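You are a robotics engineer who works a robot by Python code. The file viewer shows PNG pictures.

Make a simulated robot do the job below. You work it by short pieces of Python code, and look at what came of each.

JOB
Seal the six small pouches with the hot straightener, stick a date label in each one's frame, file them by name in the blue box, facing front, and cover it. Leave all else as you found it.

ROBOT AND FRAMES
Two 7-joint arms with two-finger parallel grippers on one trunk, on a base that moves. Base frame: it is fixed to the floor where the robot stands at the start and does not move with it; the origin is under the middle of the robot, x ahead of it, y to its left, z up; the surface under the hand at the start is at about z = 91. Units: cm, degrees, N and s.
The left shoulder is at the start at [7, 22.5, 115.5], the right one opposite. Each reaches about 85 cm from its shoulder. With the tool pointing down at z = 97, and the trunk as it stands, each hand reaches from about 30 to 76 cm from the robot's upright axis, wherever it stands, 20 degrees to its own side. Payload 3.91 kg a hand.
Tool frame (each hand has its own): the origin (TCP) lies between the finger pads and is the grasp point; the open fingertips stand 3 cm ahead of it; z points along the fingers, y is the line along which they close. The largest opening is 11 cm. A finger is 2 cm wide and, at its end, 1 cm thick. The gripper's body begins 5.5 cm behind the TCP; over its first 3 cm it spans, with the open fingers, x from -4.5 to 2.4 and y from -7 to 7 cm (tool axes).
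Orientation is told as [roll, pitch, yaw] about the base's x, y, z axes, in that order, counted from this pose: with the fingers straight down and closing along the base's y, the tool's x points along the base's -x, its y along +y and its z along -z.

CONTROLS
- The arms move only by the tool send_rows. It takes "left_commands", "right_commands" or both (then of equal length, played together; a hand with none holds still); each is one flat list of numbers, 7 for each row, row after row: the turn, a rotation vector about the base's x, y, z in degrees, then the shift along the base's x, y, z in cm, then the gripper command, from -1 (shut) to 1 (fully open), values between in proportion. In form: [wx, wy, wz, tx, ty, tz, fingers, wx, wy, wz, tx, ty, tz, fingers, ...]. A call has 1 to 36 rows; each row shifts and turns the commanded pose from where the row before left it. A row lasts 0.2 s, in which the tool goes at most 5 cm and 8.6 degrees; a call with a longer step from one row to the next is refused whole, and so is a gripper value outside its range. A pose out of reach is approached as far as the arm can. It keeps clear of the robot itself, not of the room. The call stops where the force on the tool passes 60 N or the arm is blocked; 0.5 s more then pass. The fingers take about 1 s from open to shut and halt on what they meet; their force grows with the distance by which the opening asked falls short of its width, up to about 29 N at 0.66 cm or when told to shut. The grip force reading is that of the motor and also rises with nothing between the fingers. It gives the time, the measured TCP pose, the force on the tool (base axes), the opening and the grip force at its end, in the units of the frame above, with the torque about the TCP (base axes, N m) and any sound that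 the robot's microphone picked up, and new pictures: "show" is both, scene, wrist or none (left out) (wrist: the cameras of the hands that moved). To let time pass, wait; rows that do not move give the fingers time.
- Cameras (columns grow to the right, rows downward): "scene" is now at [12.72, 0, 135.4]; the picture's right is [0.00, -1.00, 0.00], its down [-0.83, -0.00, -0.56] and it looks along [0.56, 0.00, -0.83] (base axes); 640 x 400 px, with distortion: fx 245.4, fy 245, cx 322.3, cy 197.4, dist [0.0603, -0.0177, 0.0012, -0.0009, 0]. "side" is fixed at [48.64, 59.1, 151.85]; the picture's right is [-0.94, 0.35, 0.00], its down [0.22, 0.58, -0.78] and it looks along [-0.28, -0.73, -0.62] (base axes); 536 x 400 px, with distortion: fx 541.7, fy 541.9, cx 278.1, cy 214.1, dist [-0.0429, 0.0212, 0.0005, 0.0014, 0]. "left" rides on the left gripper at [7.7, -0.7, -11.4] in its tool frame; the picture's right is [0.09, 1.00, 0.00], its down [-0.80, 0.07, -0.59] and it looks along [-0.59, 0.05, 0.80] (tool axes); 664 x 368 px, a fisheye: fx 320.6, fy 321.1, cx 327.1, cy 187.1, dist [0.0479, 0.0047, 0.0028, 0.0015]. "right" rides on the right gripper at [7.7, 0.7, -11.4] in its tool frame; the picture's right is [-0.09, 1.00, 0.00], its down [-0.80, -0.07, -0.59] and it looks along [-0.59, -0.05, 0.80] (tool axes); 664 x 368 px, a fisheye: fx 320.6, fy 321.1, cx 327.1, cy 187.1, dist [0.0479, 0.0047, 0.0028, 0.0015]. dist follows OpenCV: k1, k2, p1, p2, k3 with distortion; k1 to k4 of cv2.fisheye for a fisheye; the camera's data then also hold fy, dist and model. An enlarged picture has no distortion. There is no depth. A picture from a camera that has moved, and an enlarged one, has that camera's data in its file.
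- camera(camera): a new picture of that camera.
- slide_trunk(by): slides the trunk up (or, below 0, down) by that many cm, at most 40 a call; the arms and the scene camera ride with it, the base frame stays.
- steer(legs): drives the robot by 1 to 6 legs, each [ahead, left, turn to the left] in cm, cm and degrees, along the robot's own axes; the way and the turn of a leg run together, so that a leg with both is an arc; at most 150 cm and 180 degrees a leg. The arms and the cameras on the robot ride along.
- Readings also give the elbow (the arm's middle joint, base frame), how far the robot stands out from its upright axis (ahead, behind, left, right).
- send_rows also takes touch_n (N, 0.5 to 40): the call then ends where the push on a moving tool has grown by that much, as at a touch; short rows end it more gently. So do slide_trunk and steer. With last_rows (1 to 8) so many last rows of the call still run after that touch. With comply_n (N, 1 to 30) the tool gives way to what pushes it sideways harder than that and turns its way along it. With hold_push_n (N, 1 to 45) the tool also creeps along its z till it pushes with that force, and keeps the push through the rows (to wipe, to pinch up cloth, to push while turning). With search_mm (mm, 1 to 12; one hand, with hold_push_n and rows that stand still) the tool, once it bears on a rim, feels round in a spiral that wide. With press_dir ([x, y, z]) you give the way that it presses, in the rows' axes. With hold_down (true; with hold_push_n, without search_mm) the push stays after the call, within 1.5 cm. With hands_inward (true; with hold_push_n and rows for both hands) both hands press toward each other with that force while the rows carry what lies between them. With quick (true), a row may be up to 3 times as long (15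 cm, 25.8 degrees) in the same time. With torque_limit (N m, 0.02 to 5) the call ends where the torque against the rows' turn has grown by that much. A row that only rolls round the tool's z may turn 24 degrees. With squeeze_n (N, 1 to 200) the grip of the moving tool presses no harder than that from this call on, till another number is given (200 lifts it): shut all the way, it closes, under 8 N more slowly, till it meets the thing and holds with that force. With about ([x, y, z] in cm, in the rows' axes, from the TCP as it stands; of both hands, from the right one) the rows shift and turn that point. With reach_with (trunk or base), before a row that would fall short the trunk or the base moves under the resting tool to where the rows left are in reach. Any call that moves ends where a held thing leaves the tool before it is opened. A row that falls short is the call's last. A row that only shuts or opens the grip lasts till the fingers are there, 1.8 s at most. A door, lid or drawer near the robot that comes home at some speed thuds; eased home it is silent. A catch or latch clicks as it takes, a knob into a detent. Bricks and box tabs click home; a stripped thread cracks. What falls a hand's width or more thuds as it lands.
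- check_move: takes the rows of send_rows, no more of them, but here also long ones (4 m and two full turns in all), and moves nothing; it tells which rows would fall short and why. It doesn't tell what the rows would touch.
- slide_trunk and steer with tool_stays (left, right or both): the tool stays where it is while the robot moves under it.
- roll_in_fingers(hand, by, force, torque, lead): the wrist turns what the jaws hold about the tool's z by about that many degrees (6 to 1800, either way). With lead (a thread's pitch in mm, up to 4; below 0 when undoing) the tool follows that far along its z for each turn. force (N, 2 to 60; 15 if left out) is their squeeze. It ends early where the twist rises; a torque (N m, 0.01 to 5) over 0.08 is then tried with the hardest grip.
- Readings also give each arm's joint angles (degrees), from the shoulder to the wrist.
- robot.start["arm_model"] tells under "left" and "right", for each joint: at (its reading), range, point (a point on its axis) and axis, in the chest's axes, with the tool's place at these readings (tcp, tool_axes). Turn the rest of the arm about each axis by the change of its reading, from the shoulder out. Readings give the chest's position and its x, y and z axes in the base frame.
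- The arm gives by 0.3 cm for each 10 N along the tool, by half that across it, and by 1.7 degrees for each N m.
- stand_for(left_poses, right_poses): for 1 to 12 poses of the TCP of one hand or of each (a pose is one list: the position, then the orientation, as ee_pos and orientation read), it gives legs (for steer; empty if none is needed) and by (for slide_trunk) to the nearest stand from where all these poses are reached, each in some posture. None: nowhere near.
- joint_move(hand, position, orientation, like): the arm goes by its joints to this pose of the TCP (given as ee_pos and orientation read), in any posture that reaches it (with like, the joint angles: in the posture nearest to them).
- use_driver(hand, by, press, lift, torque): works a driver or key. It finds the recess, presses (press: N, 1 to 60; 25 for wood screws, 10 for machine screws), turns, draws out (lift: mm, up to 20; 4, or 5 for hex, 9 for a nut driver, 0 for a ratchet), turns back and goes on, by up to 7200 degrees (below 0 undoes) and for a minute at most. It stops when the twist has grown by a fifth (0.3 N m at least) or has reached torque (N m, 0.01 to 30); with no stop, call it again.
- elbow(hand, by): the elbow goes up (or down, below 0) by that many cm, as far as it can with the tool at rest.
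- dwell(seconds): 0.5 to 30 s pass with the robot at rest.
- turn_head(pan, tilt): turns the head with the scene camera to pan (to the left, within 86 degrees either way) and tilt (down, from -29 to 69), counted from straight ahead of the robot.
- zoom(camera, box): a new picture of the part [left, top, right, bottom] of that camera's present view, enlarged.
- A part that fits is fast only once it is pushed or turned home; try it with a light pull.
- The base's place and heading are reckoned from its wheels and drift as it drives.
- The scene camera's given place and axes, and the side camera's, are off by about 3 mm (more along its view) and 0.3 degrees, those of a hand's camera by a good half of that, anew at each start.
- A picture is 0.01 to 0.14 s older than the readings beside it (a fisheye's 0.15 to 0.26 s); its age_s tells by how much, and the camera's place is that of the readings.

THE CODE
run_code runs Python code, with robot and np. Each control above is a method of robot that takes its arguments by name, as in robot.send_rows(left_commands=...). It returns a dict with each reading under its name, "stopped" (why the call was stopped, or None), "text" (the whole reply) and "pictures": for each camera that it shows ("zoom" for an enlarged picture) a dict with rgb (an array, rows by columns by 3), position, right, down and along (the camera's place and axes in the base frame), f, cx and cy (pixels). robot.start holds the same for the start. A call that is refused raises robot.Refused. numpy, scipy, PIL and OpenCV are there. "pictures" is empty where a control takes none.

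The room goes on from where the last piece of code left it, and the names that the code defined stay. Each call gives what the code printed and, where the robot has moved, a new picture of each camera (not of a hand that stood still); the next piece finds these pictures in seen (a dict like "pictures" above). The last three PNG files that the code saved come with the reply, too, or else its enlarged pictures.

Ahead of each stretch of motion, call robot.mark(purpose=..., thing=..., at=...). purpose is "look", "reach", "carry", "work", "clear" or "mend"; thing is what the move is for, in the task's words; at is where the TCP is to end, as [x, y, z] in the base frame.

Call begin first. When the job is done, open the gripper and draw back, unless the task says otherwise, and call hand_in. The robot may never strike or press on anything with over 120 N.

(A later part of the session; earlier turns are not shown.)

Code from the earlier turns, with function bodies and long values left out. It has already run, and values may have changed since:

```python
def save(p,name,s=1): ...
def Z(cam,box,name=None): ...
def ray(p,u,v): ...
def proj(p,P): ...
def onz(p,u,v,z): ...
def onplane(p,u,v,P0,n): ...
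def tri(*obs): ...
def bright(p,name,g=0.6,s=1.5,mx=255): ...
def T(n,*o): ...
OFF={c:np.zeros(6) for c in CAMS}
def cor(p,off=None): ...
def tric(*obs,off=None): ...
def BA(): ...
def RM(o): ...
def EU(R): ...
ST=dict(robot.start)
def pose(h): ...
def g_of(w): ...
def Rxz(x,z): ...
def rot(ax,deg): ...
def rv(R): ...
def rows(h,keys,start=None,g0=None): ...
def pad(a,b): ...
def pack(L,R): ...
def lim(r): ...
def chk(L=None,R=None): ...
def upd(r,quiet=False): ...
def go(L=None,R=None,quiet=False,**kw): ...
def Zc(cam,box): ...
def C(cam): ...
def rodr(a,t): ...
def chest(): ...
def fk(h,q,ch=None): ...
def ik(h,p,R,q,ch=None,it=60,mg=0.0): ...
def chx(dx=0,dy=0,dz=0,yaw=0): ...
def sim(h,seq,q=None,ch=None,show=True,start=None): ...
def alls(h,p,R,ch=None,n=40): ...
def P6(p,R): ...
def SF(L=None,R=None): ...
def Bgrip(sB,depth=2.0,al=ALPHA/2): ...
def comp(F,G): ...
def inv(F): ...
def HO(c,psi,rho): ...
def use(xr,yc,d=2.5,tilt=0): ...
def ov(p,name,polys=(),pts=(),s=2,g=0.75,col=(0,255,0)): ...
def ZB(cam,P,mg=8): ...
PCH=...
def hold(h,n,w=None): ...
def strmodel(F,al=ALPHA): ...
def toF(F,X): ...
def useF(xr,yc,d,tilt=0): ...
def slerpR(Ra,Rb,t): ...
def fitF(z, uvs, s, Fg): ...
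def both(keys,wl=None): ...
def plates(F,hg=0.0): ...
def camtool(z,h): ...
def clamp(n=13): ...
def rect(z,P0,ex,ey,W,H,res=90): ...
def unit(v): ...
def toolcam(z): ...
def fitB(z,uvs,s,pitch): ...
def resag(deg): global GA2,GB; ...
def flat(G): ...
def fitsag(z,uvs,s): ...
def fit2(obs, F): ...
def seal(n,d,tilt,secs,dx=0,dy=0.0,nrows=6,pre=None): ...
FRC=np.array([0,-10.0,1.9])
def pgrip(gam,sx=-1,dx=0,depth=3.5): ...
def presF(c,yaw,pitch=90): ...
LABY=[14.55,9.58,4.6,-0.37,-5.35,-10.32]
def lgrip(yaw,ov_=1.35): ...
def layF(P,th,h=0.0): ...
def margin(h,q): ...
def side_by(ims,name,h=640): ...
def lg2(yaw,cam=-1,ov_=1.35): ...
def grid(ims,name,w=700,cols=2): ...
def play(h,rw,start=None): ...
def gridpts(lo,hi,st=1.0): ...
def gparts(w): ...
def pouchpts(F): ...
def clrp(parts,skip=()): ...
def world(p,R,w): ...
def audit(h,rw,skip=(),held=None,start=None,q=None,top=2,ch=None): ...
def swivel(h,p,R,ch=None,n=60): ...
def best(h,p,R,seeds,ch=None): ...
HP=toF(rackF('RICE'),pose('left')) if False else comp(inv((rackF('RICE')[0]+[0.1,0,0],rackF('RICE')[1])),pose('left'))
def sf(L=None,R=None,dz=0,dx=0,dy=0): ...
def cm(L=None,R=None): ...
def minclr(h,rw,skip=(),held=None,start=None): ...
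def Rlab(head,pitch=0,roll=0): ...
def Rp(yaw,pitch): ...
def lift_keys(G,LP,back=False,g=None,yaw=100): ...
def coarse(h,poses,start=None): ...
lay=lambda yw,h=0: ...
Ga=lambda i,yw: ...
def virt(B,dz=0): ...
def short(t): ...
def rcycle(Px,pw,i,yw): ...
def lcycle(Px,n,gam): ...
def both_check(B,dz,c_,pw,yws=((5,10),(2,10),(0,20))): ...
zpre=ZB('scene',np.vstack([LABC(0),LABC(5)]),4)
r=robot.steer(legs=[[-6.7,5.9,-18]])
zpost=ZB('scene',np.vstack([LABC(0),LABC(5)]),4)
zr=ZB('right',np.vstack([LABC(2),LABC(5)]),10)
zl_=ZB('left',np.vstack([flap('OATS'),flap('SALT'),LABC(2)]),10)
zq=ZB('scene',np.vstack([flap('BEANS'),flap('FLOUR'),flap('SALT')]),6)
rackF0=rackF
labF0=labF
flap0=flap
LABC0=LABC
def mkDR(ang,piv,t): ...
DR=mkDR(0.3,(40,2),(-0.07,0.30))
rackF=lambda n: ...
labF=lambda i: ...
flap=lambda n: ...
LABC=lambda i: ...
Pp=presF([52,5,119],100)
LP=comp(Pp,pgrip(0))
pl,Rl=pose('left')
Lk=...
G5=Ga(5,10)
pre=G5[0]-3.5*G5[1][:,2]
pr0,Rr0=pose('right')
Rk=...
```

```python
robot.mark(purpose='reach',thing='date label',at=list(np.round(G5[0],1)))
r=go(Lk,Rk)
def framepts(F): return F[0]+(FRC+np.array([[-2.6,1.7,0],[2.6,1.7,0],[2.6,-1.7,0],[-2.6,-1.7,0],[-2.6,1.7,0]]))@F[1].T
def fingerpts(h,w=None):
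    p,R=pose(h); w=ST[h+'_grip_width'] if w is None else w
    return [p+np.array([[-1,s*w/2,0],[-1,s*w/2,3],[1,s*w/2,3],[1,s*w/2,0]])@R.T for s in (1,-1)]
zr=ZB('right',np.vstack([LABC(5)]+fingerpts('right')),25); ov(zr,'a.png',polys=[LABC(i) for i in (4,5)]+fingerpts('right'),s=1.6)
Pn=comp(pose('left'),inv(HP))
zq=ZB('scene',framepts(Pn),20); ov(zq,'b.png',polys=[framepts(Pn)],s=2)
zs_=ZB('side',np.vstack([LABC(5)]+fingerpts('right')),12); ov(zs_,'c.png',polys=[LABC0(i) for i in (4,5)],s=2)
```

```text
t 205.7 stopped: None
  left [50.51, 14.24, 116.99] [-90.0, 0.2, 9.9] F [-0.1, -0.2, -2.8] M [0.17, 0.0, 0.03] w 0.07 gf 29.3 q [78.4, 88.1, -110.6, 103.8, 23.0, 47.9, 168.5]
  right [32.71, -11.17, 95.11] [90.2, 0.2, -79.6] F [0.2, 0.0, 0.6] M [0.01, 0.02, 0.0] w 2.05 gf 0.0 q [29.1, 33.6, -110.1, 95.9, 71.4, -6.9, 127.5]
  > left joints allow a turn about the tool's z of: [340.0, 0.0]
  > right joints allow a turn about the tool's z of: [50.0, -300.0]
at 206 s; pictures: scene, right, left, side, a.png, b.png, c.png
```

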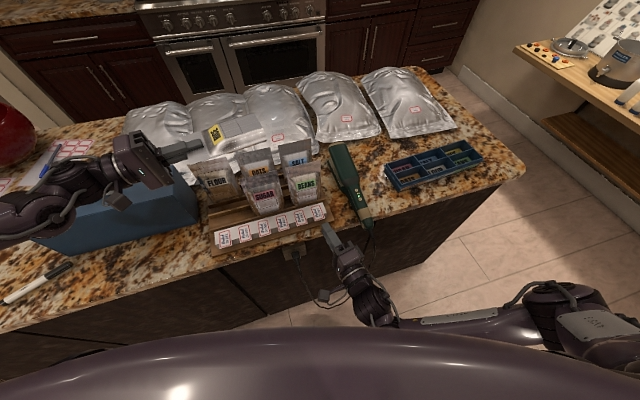

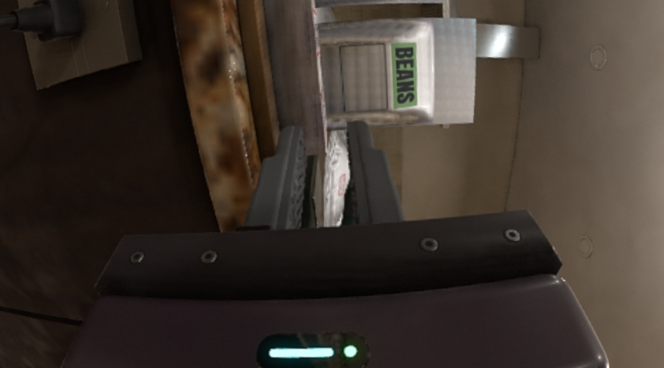

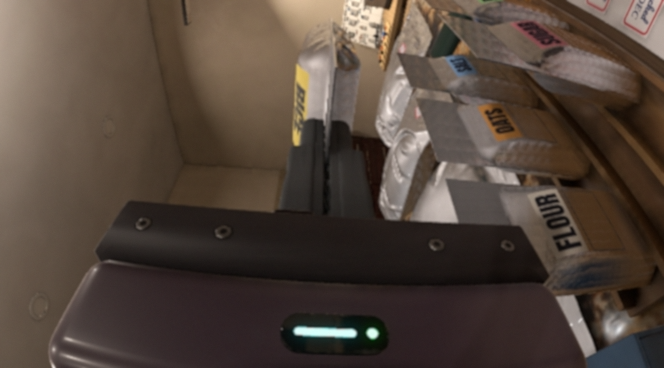

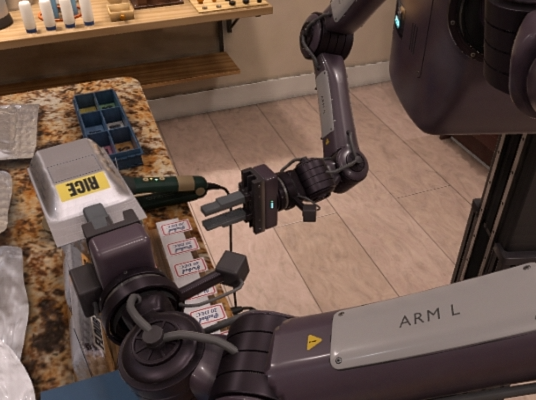

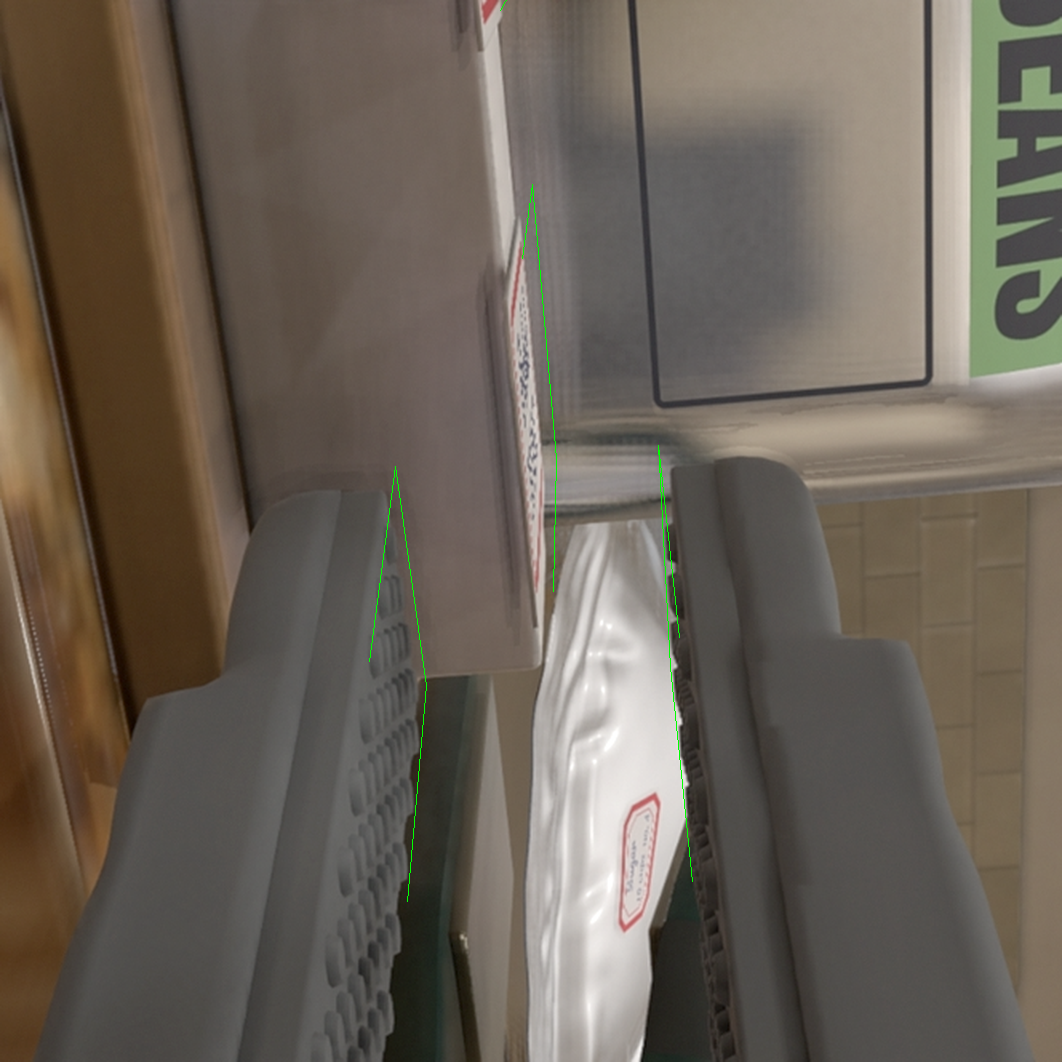

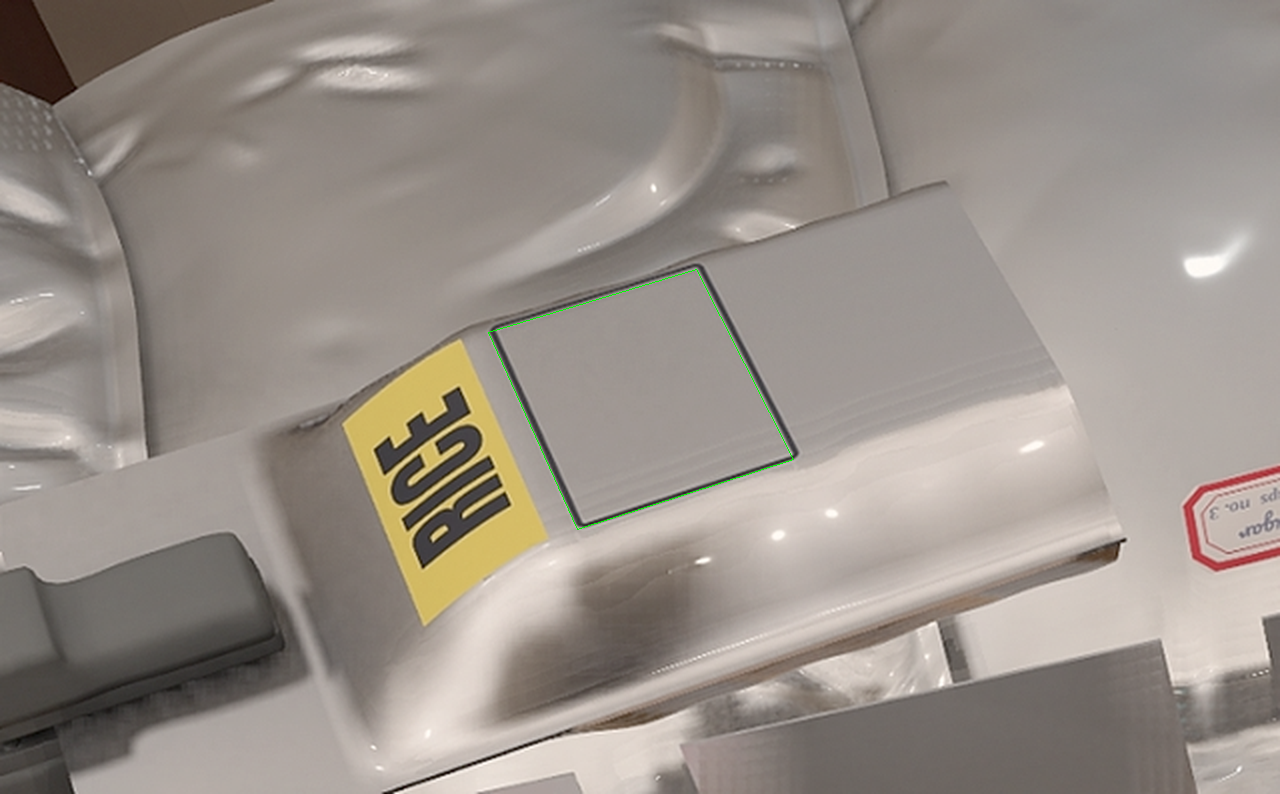

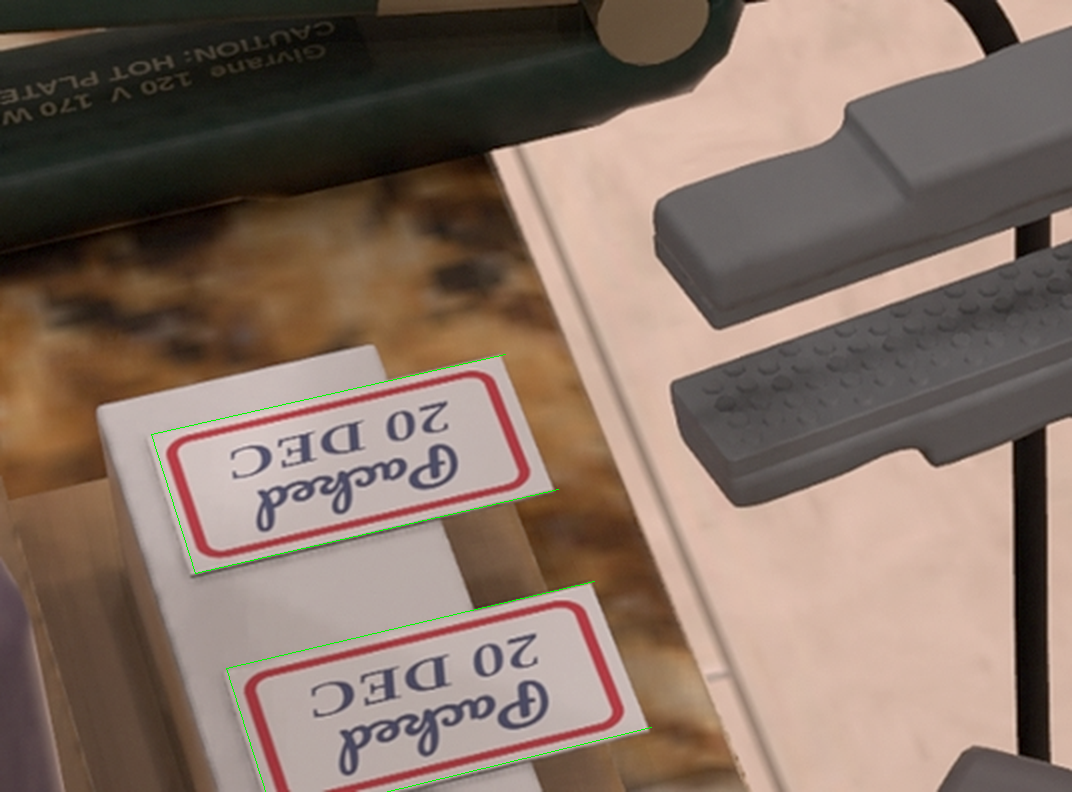

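```python
pr0,Rr0=pose('right')
tgt=np.array([G5[0][0],G5[0][1]-0.05,pr0[2]])
Rk=rows('right',[(4,tgt,G5[1],1.6),(2,tgt,G5[1],0.0),(2,tgt,G5[1],0.0)])
r=go(None,Rk)
zr=ZB('right',np.vstack([LABC(5)]+fingerpts('right')),25); ov(zr,'a.png',polys=[LABC(i) for i in (4,5)]+fingerpts('right'),s=1.6)
zs_=ZB('side',np.vstack([LABC(5)]+fingerpts('right')),12); ov(zs_,'c.png',polys=[LABC0(i) for i in (4,5)],s=2)
```

```text
t 208.2 stopped: None
  left [50.42, 14.16, 117.09] [-90.0, 0.2, 9.9] F [-0.5, 0.4, -2.5] M [0.16, 0.0, -0.01] w 0.07 gf 28.7 q [78.5, 88.2, -110.6, 104.0, 22.8, 47.8, 168.5]
  right [36.05, -10.42, 95.04] [90.1, -0.1, -79.7] F [-0.1, -0.3, 3.1] M [-0.01, -0.07, -0.02] w 0.0 gf 26.9 q [30.5, 30.5, -106.8, 91.9, 67.2, -8.7, 129.7]
  > right joints allow a turn about the tool's z of: [100.0, -310.0]
at 208 s; pictures: scene, right, side, a.png, c.png
```

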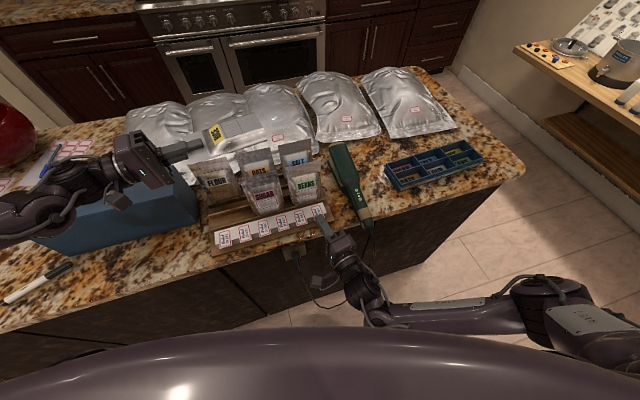

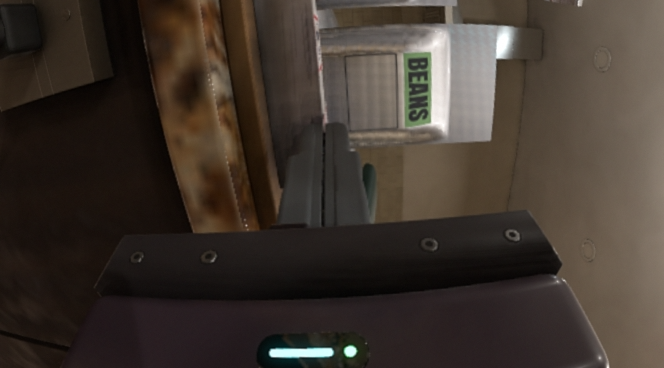

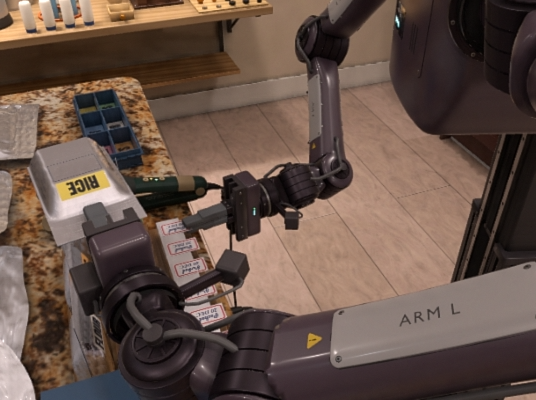

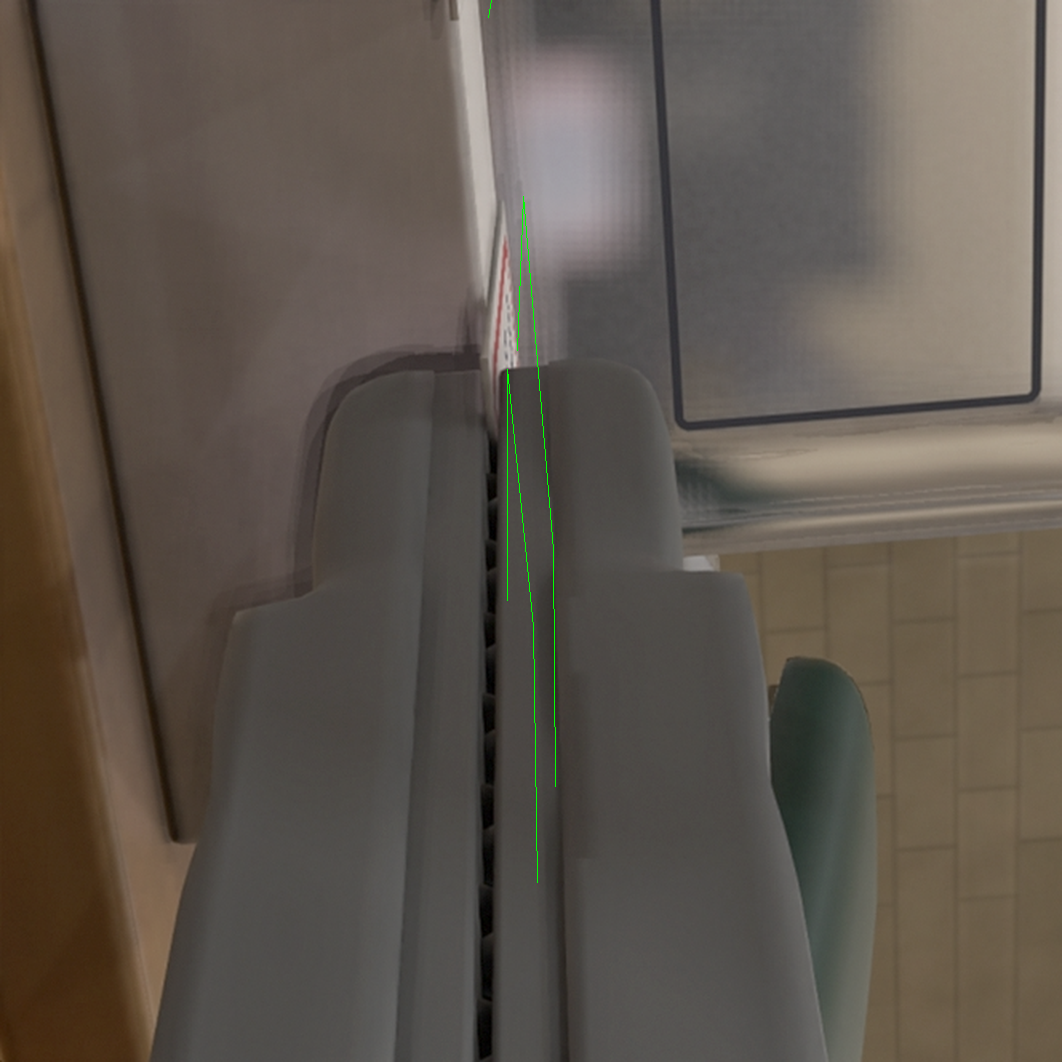

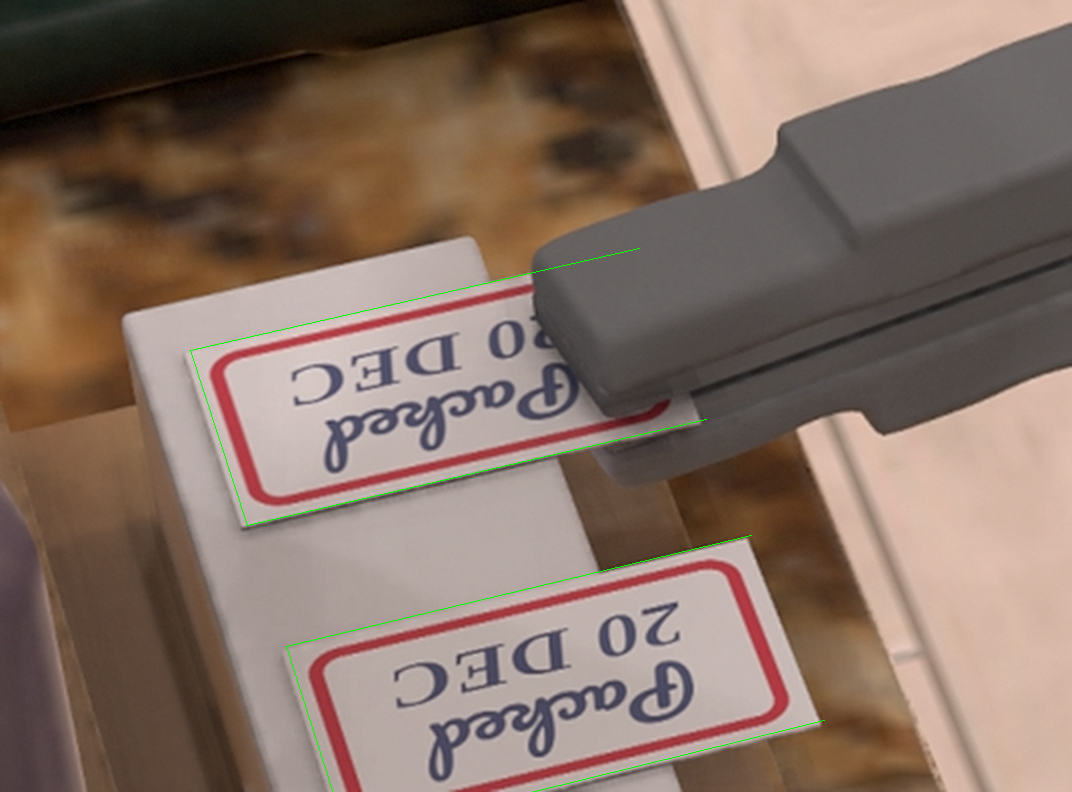

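```python
HL=comp(inv((labF(5)[0]+[0,0,ST['right_ee_pos'][2]-95.15],labF(5)[1])),pose('right')); print(HL[0],lg2(10,1)[0])
def tiltF(F,th,h):
    # label frame pitched by th about its far edge, then raised by h
    e=np.array([2.4,0,0]); R=rot([0,1,0],th)
    return comp(F,(e-R@e+[0,0,h],R))
FL=comp(pose('right'),inv(HL))
k1=comp(tiltF(FL,5,0.15),HL); k2=comp(tiltF(FL,6,3.0),HL)
Rk=rows('right',[(3,k1[0],k1[1],None),(3,k2[0],k2[1],None)])
robot.mark(purpose='carry',thing='date label',at=list(np.round(comp(layF(Pp,20,0),HL)[0],1)))
r=go(None,Rk)
def labpts(F): return F[0]+np.array([[-2.4,1.5,0],[2.4,1.5,0],[2.4,-1.5,0],[-2.4,-1.5,0],[-2.4,1.5,0]])@F[1].T
FL=comp(pose('right'),inv(HL))
zr=ZB('right',np.vstack([labpts(FL)]+fingerpts('right')),25); ov(zr,'a.png',polys=[labpts(FL)],s=1.6)
zq=ZB('scene',labpts(FL),12); ov(zq,'b.png',polys=[labpts(FL)],s=2)
zs_=ZB('side',np.vstack([labpts(FL)]+fingerpts('right')),12); ov(zs_,'c.png',polys=[labpts(FL)],s=2)
```

```text
[-4.21 -0.38  0.  ] [-4.18 -0.52  0.  ]
t 209.9 stopped: None
  left [50.43, 14.16, 117.09] [-90.0, 0.2, 9.9] F [-1.8, 0.5, -1.2] M [0.15, 0.04, -0.01] w 0.07 gf 29.2 q [78.5, 88.2, -110.6, 104.0, 22.8, 47.8, 168.4]
  right [36.03, -10.52, 98.64] [84.0, 0.8, -79.7] F [-0.5, 0.8, -0.2] M [-0.01, 0.01, 0.01] w 0.0 gf 26.6 q [34.7, 36.1, -106.3, 105.3, 62.2, -18.6, 125.7]
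  > right joints allow a turn about the tool's z of: [50.0, -310.0]
at 210 s; pictures: scene, right, side, a.png, b.png, c.png
```

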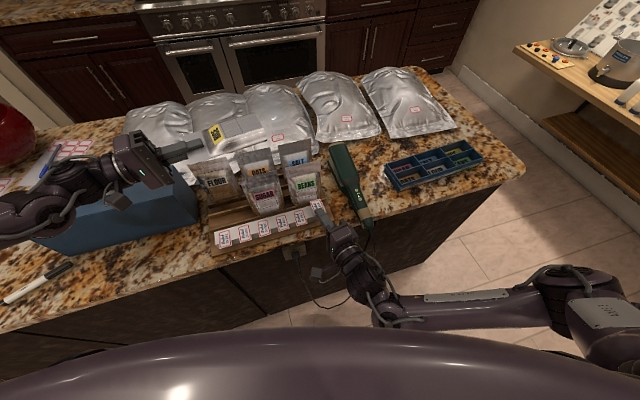

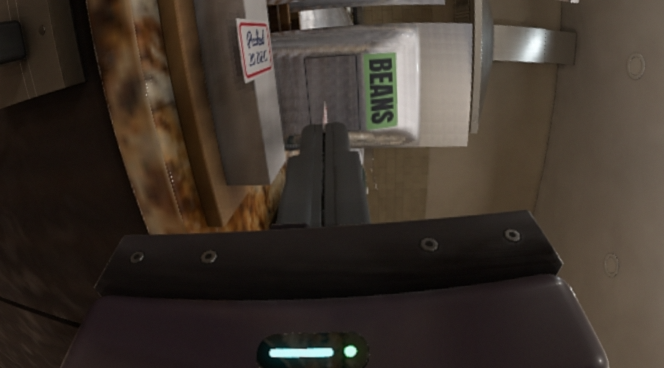

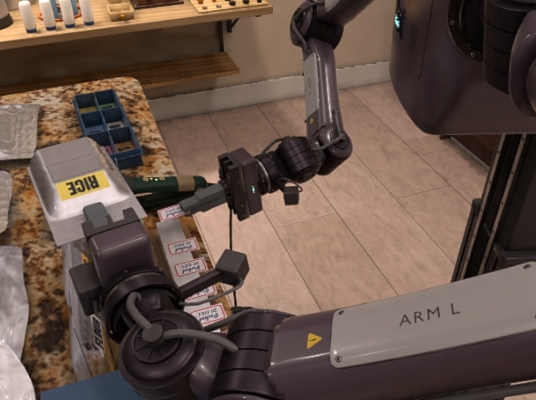

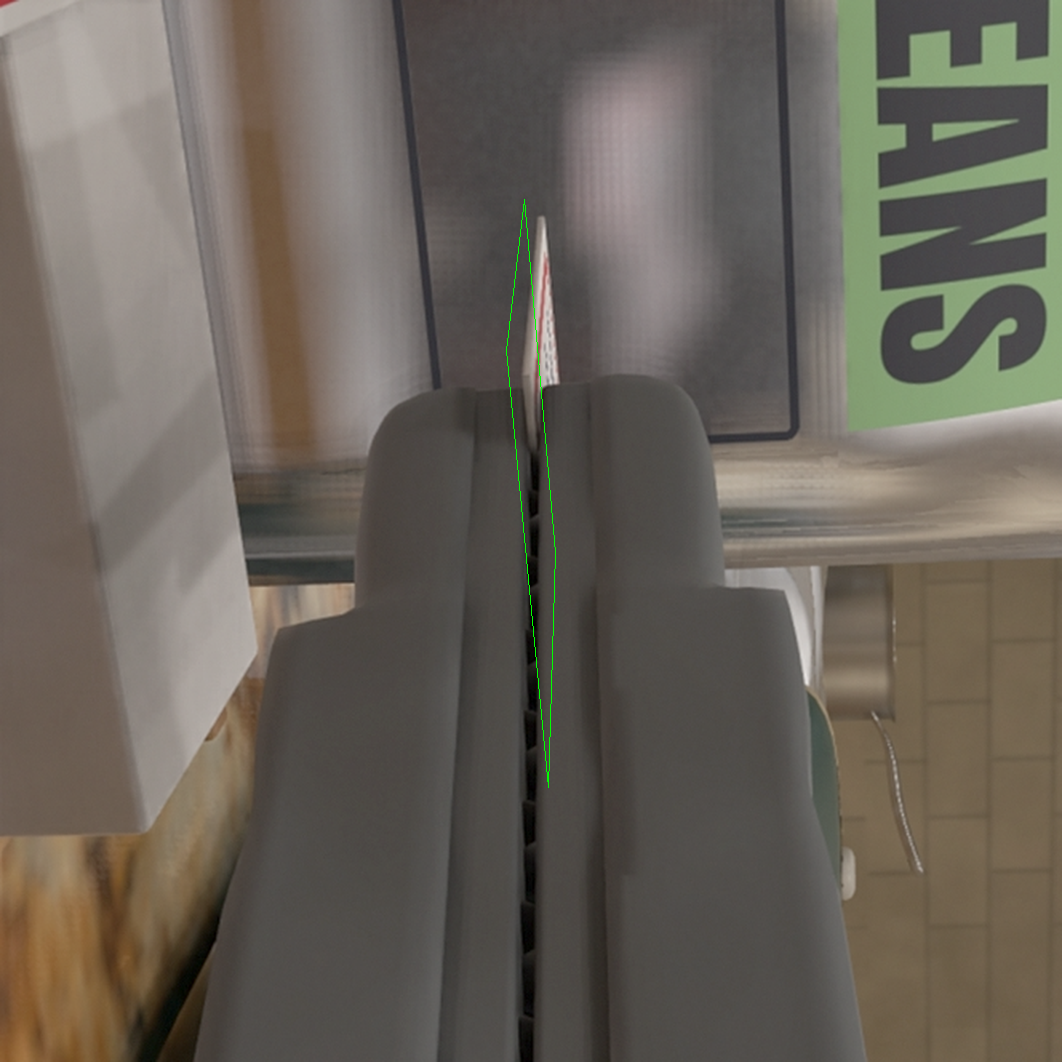

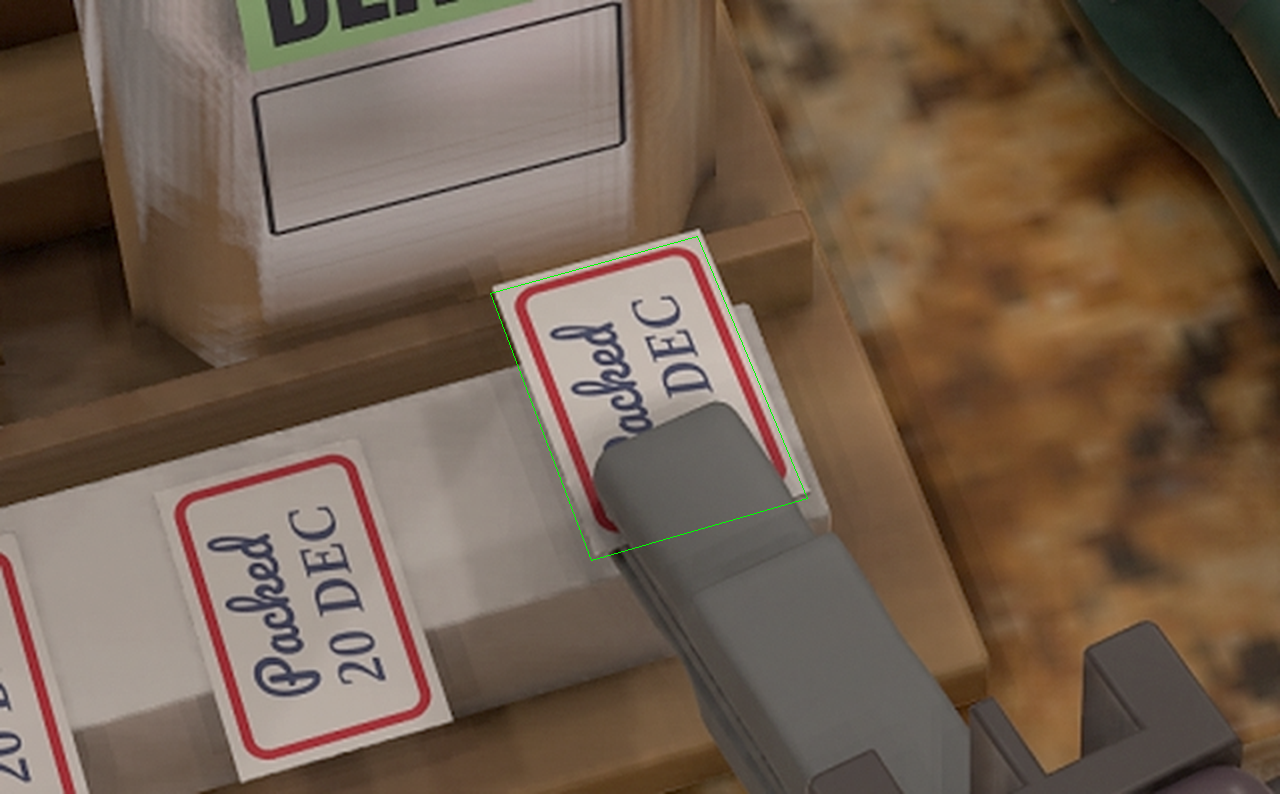

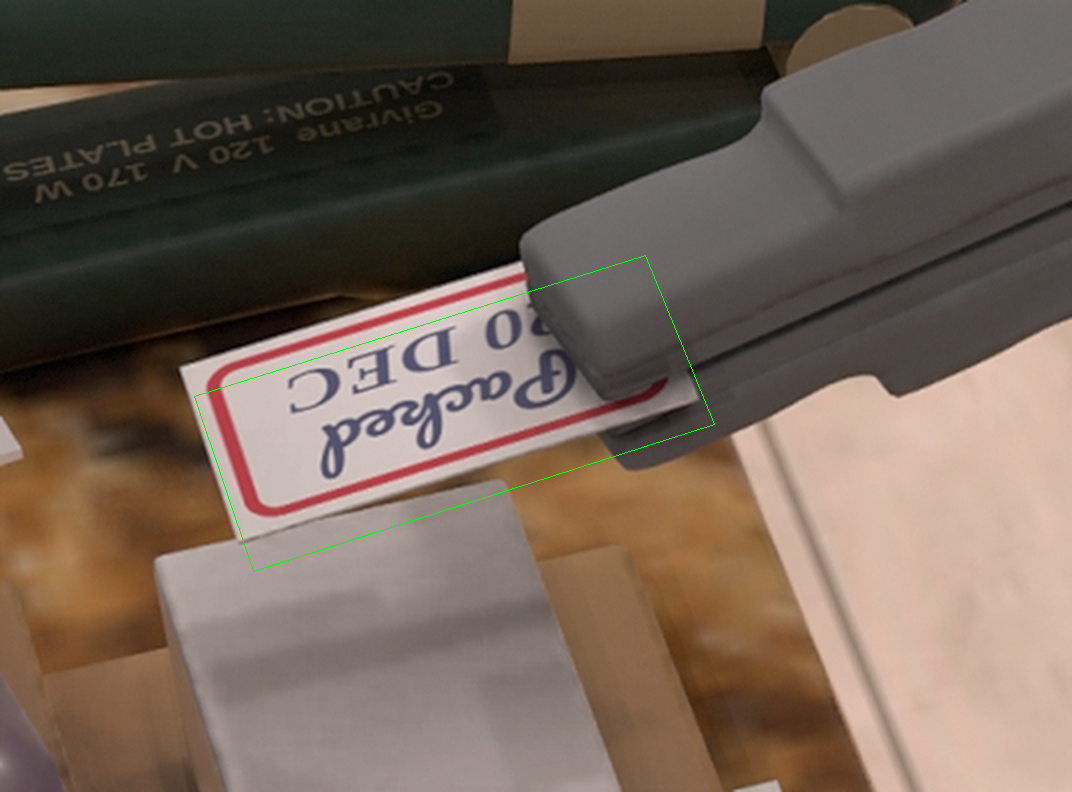

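```python
Pn=comp(pose('left'),inv(HP))
Lh=comp(layF(Pn,20,0.8),HL)
pr0,Rr0=pose('right')
def carry_keys(a,Lh,Ra):
    return [(5,[36.6,a[1]+0.3*(Lh[0][1]-a[1]),111],slerpR(Ra,Lh[1],0.15),None),(5,Lh[0]+[-7.5,-3.0,0.8],slerpR(Ra,Lh[1],0.6),None),(4,Lh[0]+[-1.5,-0.5,1.3],Lh[1],None),(3,Lh[0],Lh[1],None)]
Rk=rows('right',carry_keys(pr0,Lh,Rr0))
def labclr(rw,HL,Pn):
    PX=pouchpts(Pn); out=[]
    for i,(p,R) in enumerate(play('right',rw)):
        F=comp((p,R),inv(HL)); X=F[0]+gridpts([-2.4,-1.5,0],[2.4,1.5,0.01],1.0)@F[1].T
        W=world(p,R,0); W['lab']=X
        Y=(np.vstack([X,W['fing'],W['body']])-Pn[0])@Pn[1]
        d=np.linalg.norm(np.maximum(np.maximum(np.array([-4.6,-16.3,-1.9])-Y,Y-np.array([4.6,0,1.9])),0),axis=1).min()
        out.append((i+1,round(d,1),clrp(W,skip=['RICE','RICEf','lab5'])[0]))
    return out
print(lim(Rk),short(cm(None,Rk))); print(labclr(Rk,HL,Pn))
```

```text
(17, np.float64(2.3), np.float64(3.5)) OK
[(1, np.float64(17.8), (2.6, 'lab', 'BEANS')), (2, np.float64(15.5), (2.5, 'lab', 'BEANS')), (3, np.float64(12.8), (2.5, 'lab', 'BEANS')), (4, np.float64(10.1), (4.0, 'lab', 'BEANS')), (5, np.float64(7.8), (4.3, 'lab', 'BEANSf')), (6, np.float64(5.8), (5.7, 'lab', 'BEANSf')), (7, np.float64(4.2), (7.9, 'lab', 'BEANSf')), (8, np.float64(3.1), (10.3, 'lab', 'SUGARf')), (9, np.float64(2.3), (12.2, 'lab', 'SUGARf')), (10, np.float64(2.2), (13.0, 'lab', 'SUGARf')), (11, np.float64(2.2), (13.0, 'lab', 'SUGARf')), (12, np.float64(2.2), (13.1, 'body', 'BEANSf')), (13, np.float64(2.1), (12.3, 'body', 'BEANSf')), (14, np.float64(2.1), (11.8, 'body', 'BEANSf')), (15, np.float64(1.8), (11.2, 'body', 'SUGARf')), (16, np.float64(1.2), (10.4, 'body', 'SUGARf')), (17, np.float64(0.8), (9.9, 'body', 'SUGARf'))]
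at 210 s; pictures: scene, side
```

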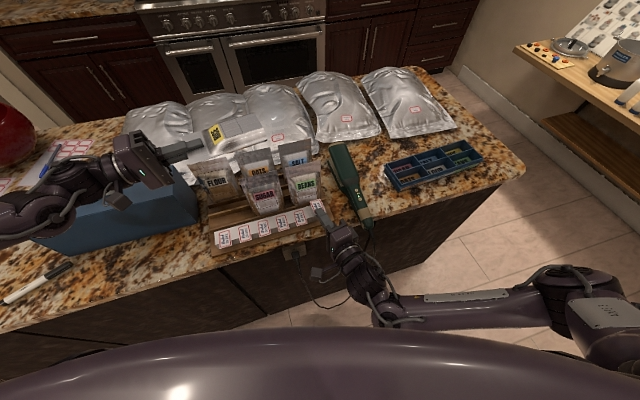

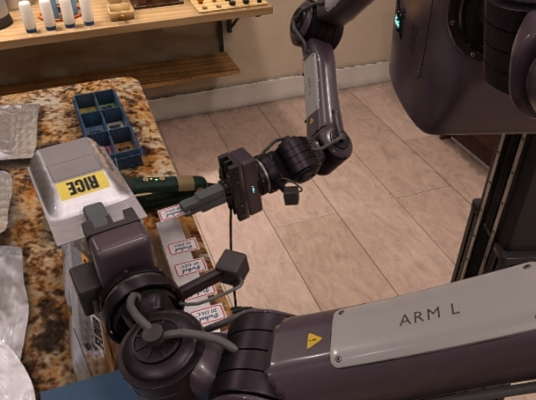

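```python
r=go(None,Rk)
def look3(s1=1.6):
    global zr,zq,zs_,FL,Pn
    FL=comp(pose('right'),inv(HL)); Pn=comp(pose('left'),inv(HP))
    pts=np.vstack([labpts(FL),framepts(Pn)])
    zr=ZB('right',pts,25); ov(zr,'a.png',polys=[labpts(FL),framepts(Pn)],s=s1)
    zq=ZB('scene',pts,8); ov(zq,'b.png',polys=[labpts(FL),framepts(Pn)],s=2)
    zs_=ZB('side',pts,14); ov(zs_,'c.png',polys=[labpts(FL),framepts(Pn)],s=2)
look3()
```

```text
t 213.8 stopped: None
  left [50.44, 14.16, 117.08] [-90.0, 0.2, 9.9] F [-0.3, -0.2, -1.5] M [0.16, 0.03, -0.02] w 0.07 gf 29.3 q [78.5, 88.3, -110.6, 104.3, 22.6, 47.6, 168.2]
  right [48.42, 3.78, 122.29] [69.9, 4.0, -70.5] F [0.1, -0.6, -0.3] M [0.0, -0.01, 0.01] w 0.0 gf 26.9 q [33.6, 2.5, -52.7, 109.7, -5.1, -61.0, 127.2]
  > right joints allow a turn about the tool's z of: [40.0, -310.0]
at 214 s; pictures: scene, right, side, a.png, b.png, c.png
```

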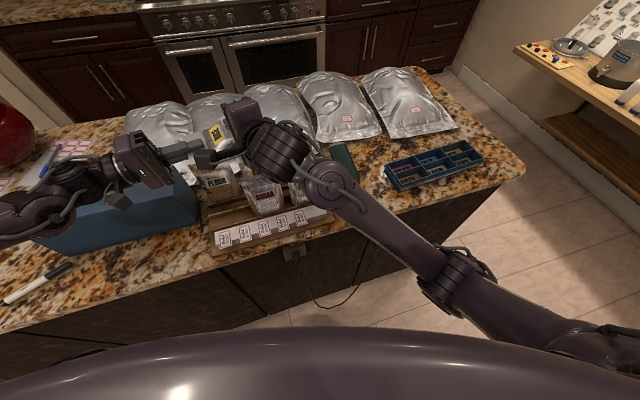

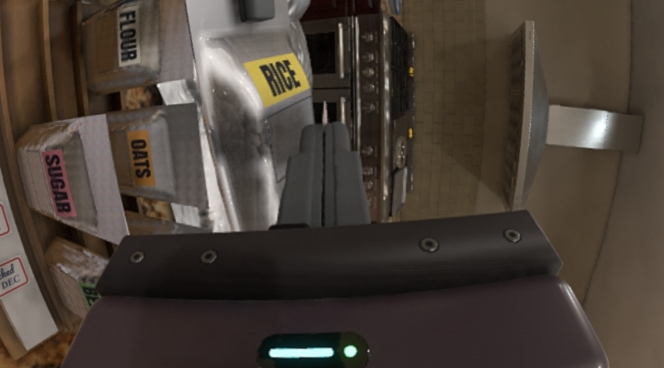

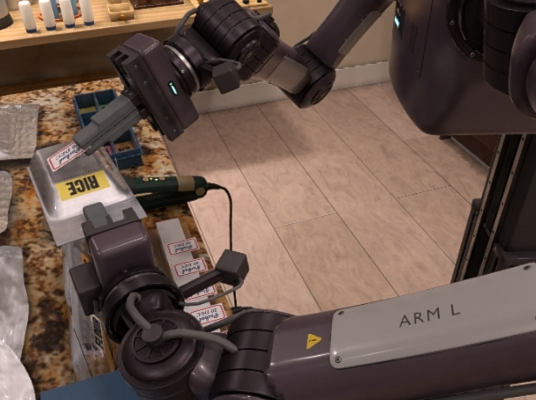

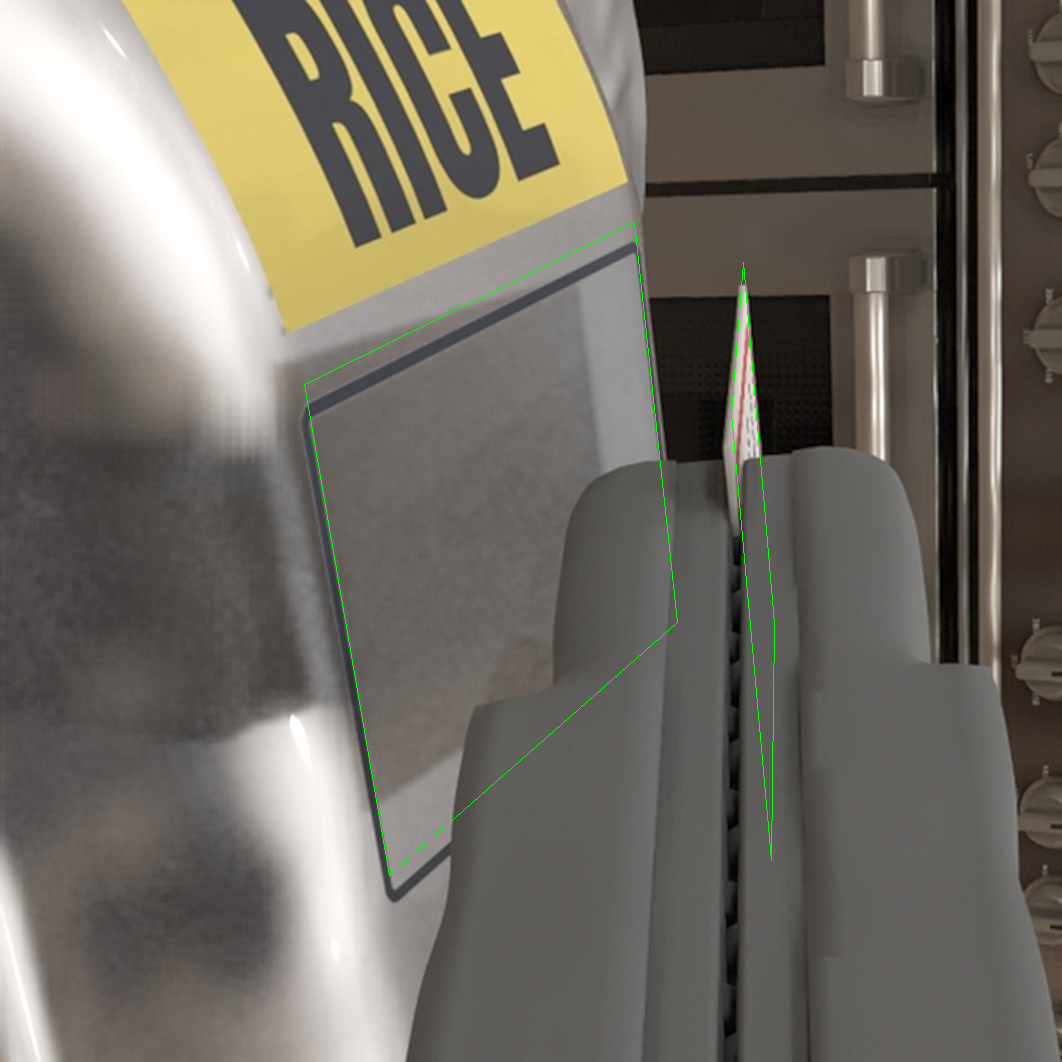

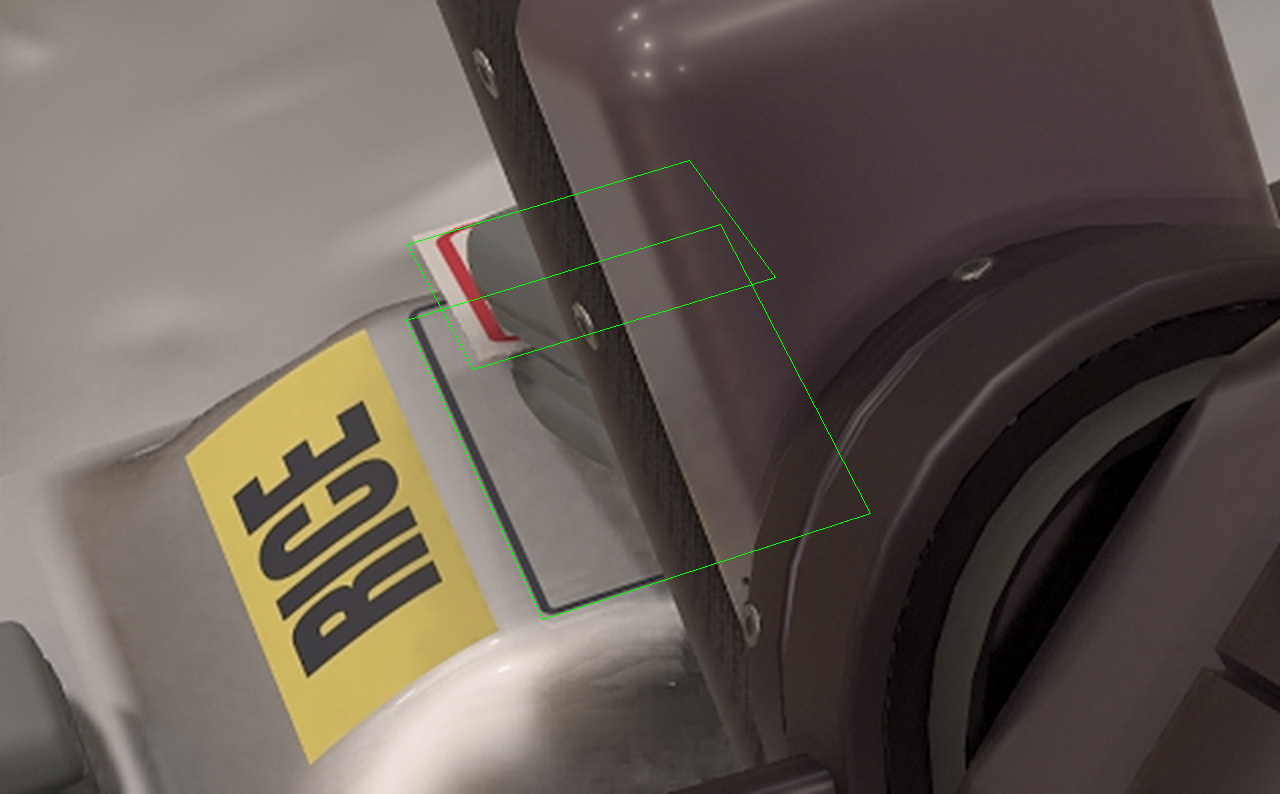

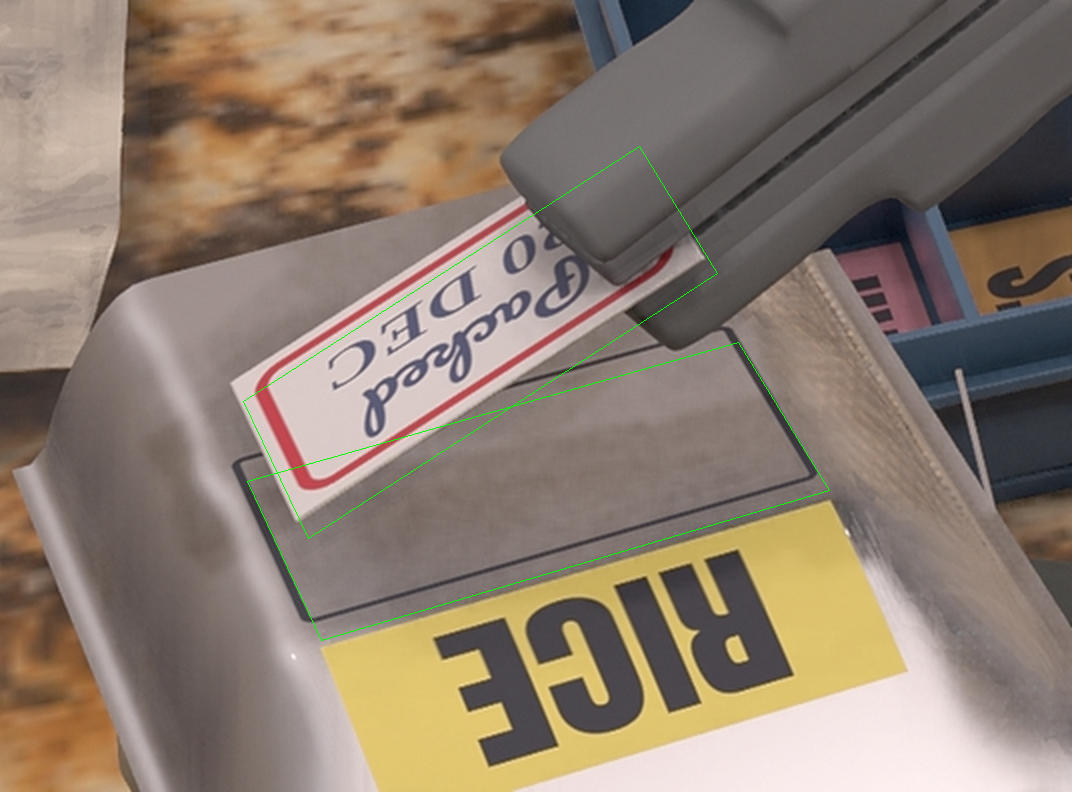

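```python
from scipy.optimize import least_squares as lsq
def relLab(FL,Pn):
    X=comp(inv(Pn),FL); far=X[0]+X[1]@[2.4,0,0]-FRC
    return far,rv(X[1])
print(relLab(FL,Pn))
# refine with picks: per-camera shift from frame corners, then label far-left corner (2.4,1.5)
def relfit(obs,Pn,FL):
    # obs: (pic,scale,frame picks {k:(u,v)},label picks {k:(u,v)})
    def res(x):
        F=(FL[0]+Pn[1]@x[:3],FL[1]); out=[]
        for j,(z,s,fp,lp) in enumerate(obs):
            sh=x[3+2*j:5+2*j]; d=np.linalg.norm(z['position']-Pn[0]-Pn[1]@FRC)/z['f']
            for k,uv in fp.items(): out+=list((np.ravel(proj(z,framepts(Pn)[k]))[:2]+sh-np.array(uv)/s)*d)
            for k,uv in lp.items(): out+=list((np.ravel(proj(z,labpts(F)[k]+0.05*F[1][:,2]))[:2]+sh-np.array(uv)/s)*d)
        return np.array(out)
    o=lsq(res,np.zeros(3+2*len(obs))); return o.x[:3],np.abs(o.fun).max()
d,e=relfit([(zr,1.6,{0:(305,413),1:(636,246),3:(392,898)},{1:(743,286)}),(zq,2,{0:(547,613),1:(412,314)},{1:(412,236),0:(478,362)}),(zs_,2,{0:(818,476),1:(305,622),2:(235,464),3:(728,328)},{1:(296,519),2:(230,384),0:(705,258)})],Pn,FL)
print(d,e)
```

```text
(array([ 2.4 , -0.09,  1.  ]), array([ 0.2 , 20.09,  0.02]))
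[-0.02 -0.   -0.04] 0.0444973961606302
at 214 s; pictures: none, as the robot has not moved
```

```python
pr0,Rr0=pose('right')
tg=pr0+Pn[1]@[0.02,0.09,-1.0]
Rk=rows('right',[(4,tg,Rr0,None),(3,tg,Rr0,None)])
robot.mark(purpose='work',thing='date label',at=list(np.round(tg,1)))
r=go(None,Rk); print(r.get('heard'),r.get('right_mean force'),r.get('left_mean force'))
look3(); print(relLab(FL,Pn))
```

```text
t 215.2 stopped: None
  left [50.58, 14.27, 117.05] [-89.9, 0.2, 9.8] F [-0.2, -0.3, -3.5] M [0.32, 0.07, -0.02] w 0.07 gf 29.1 q [78.6, 88.4, -110.5, 104.3, 22.2, 47.7, 168.1]
  right [48.51, 3.97, 121.09] [70.0, 3.9, -70.6] F [0.7, -0.5, 1.8] M [-0.02, -0.09, -0.06] w 0.0 gf 27.2 q [33.7, 3.7, -54.7, 109.1, -2.5, -59.4, 126.8]
  > right joints allow a turn about the tool's z of: [40.0, -300.0]
None [0.77, -0.66, 1.03] [-0.59, 0.57, -3.41]
(array([ 2.4 , -0.02, -0.14]), array([ 0.02, 19.97, -0.01]))
at 215 s; pictures: scene, right, side, a.png, b.png, c.png
```

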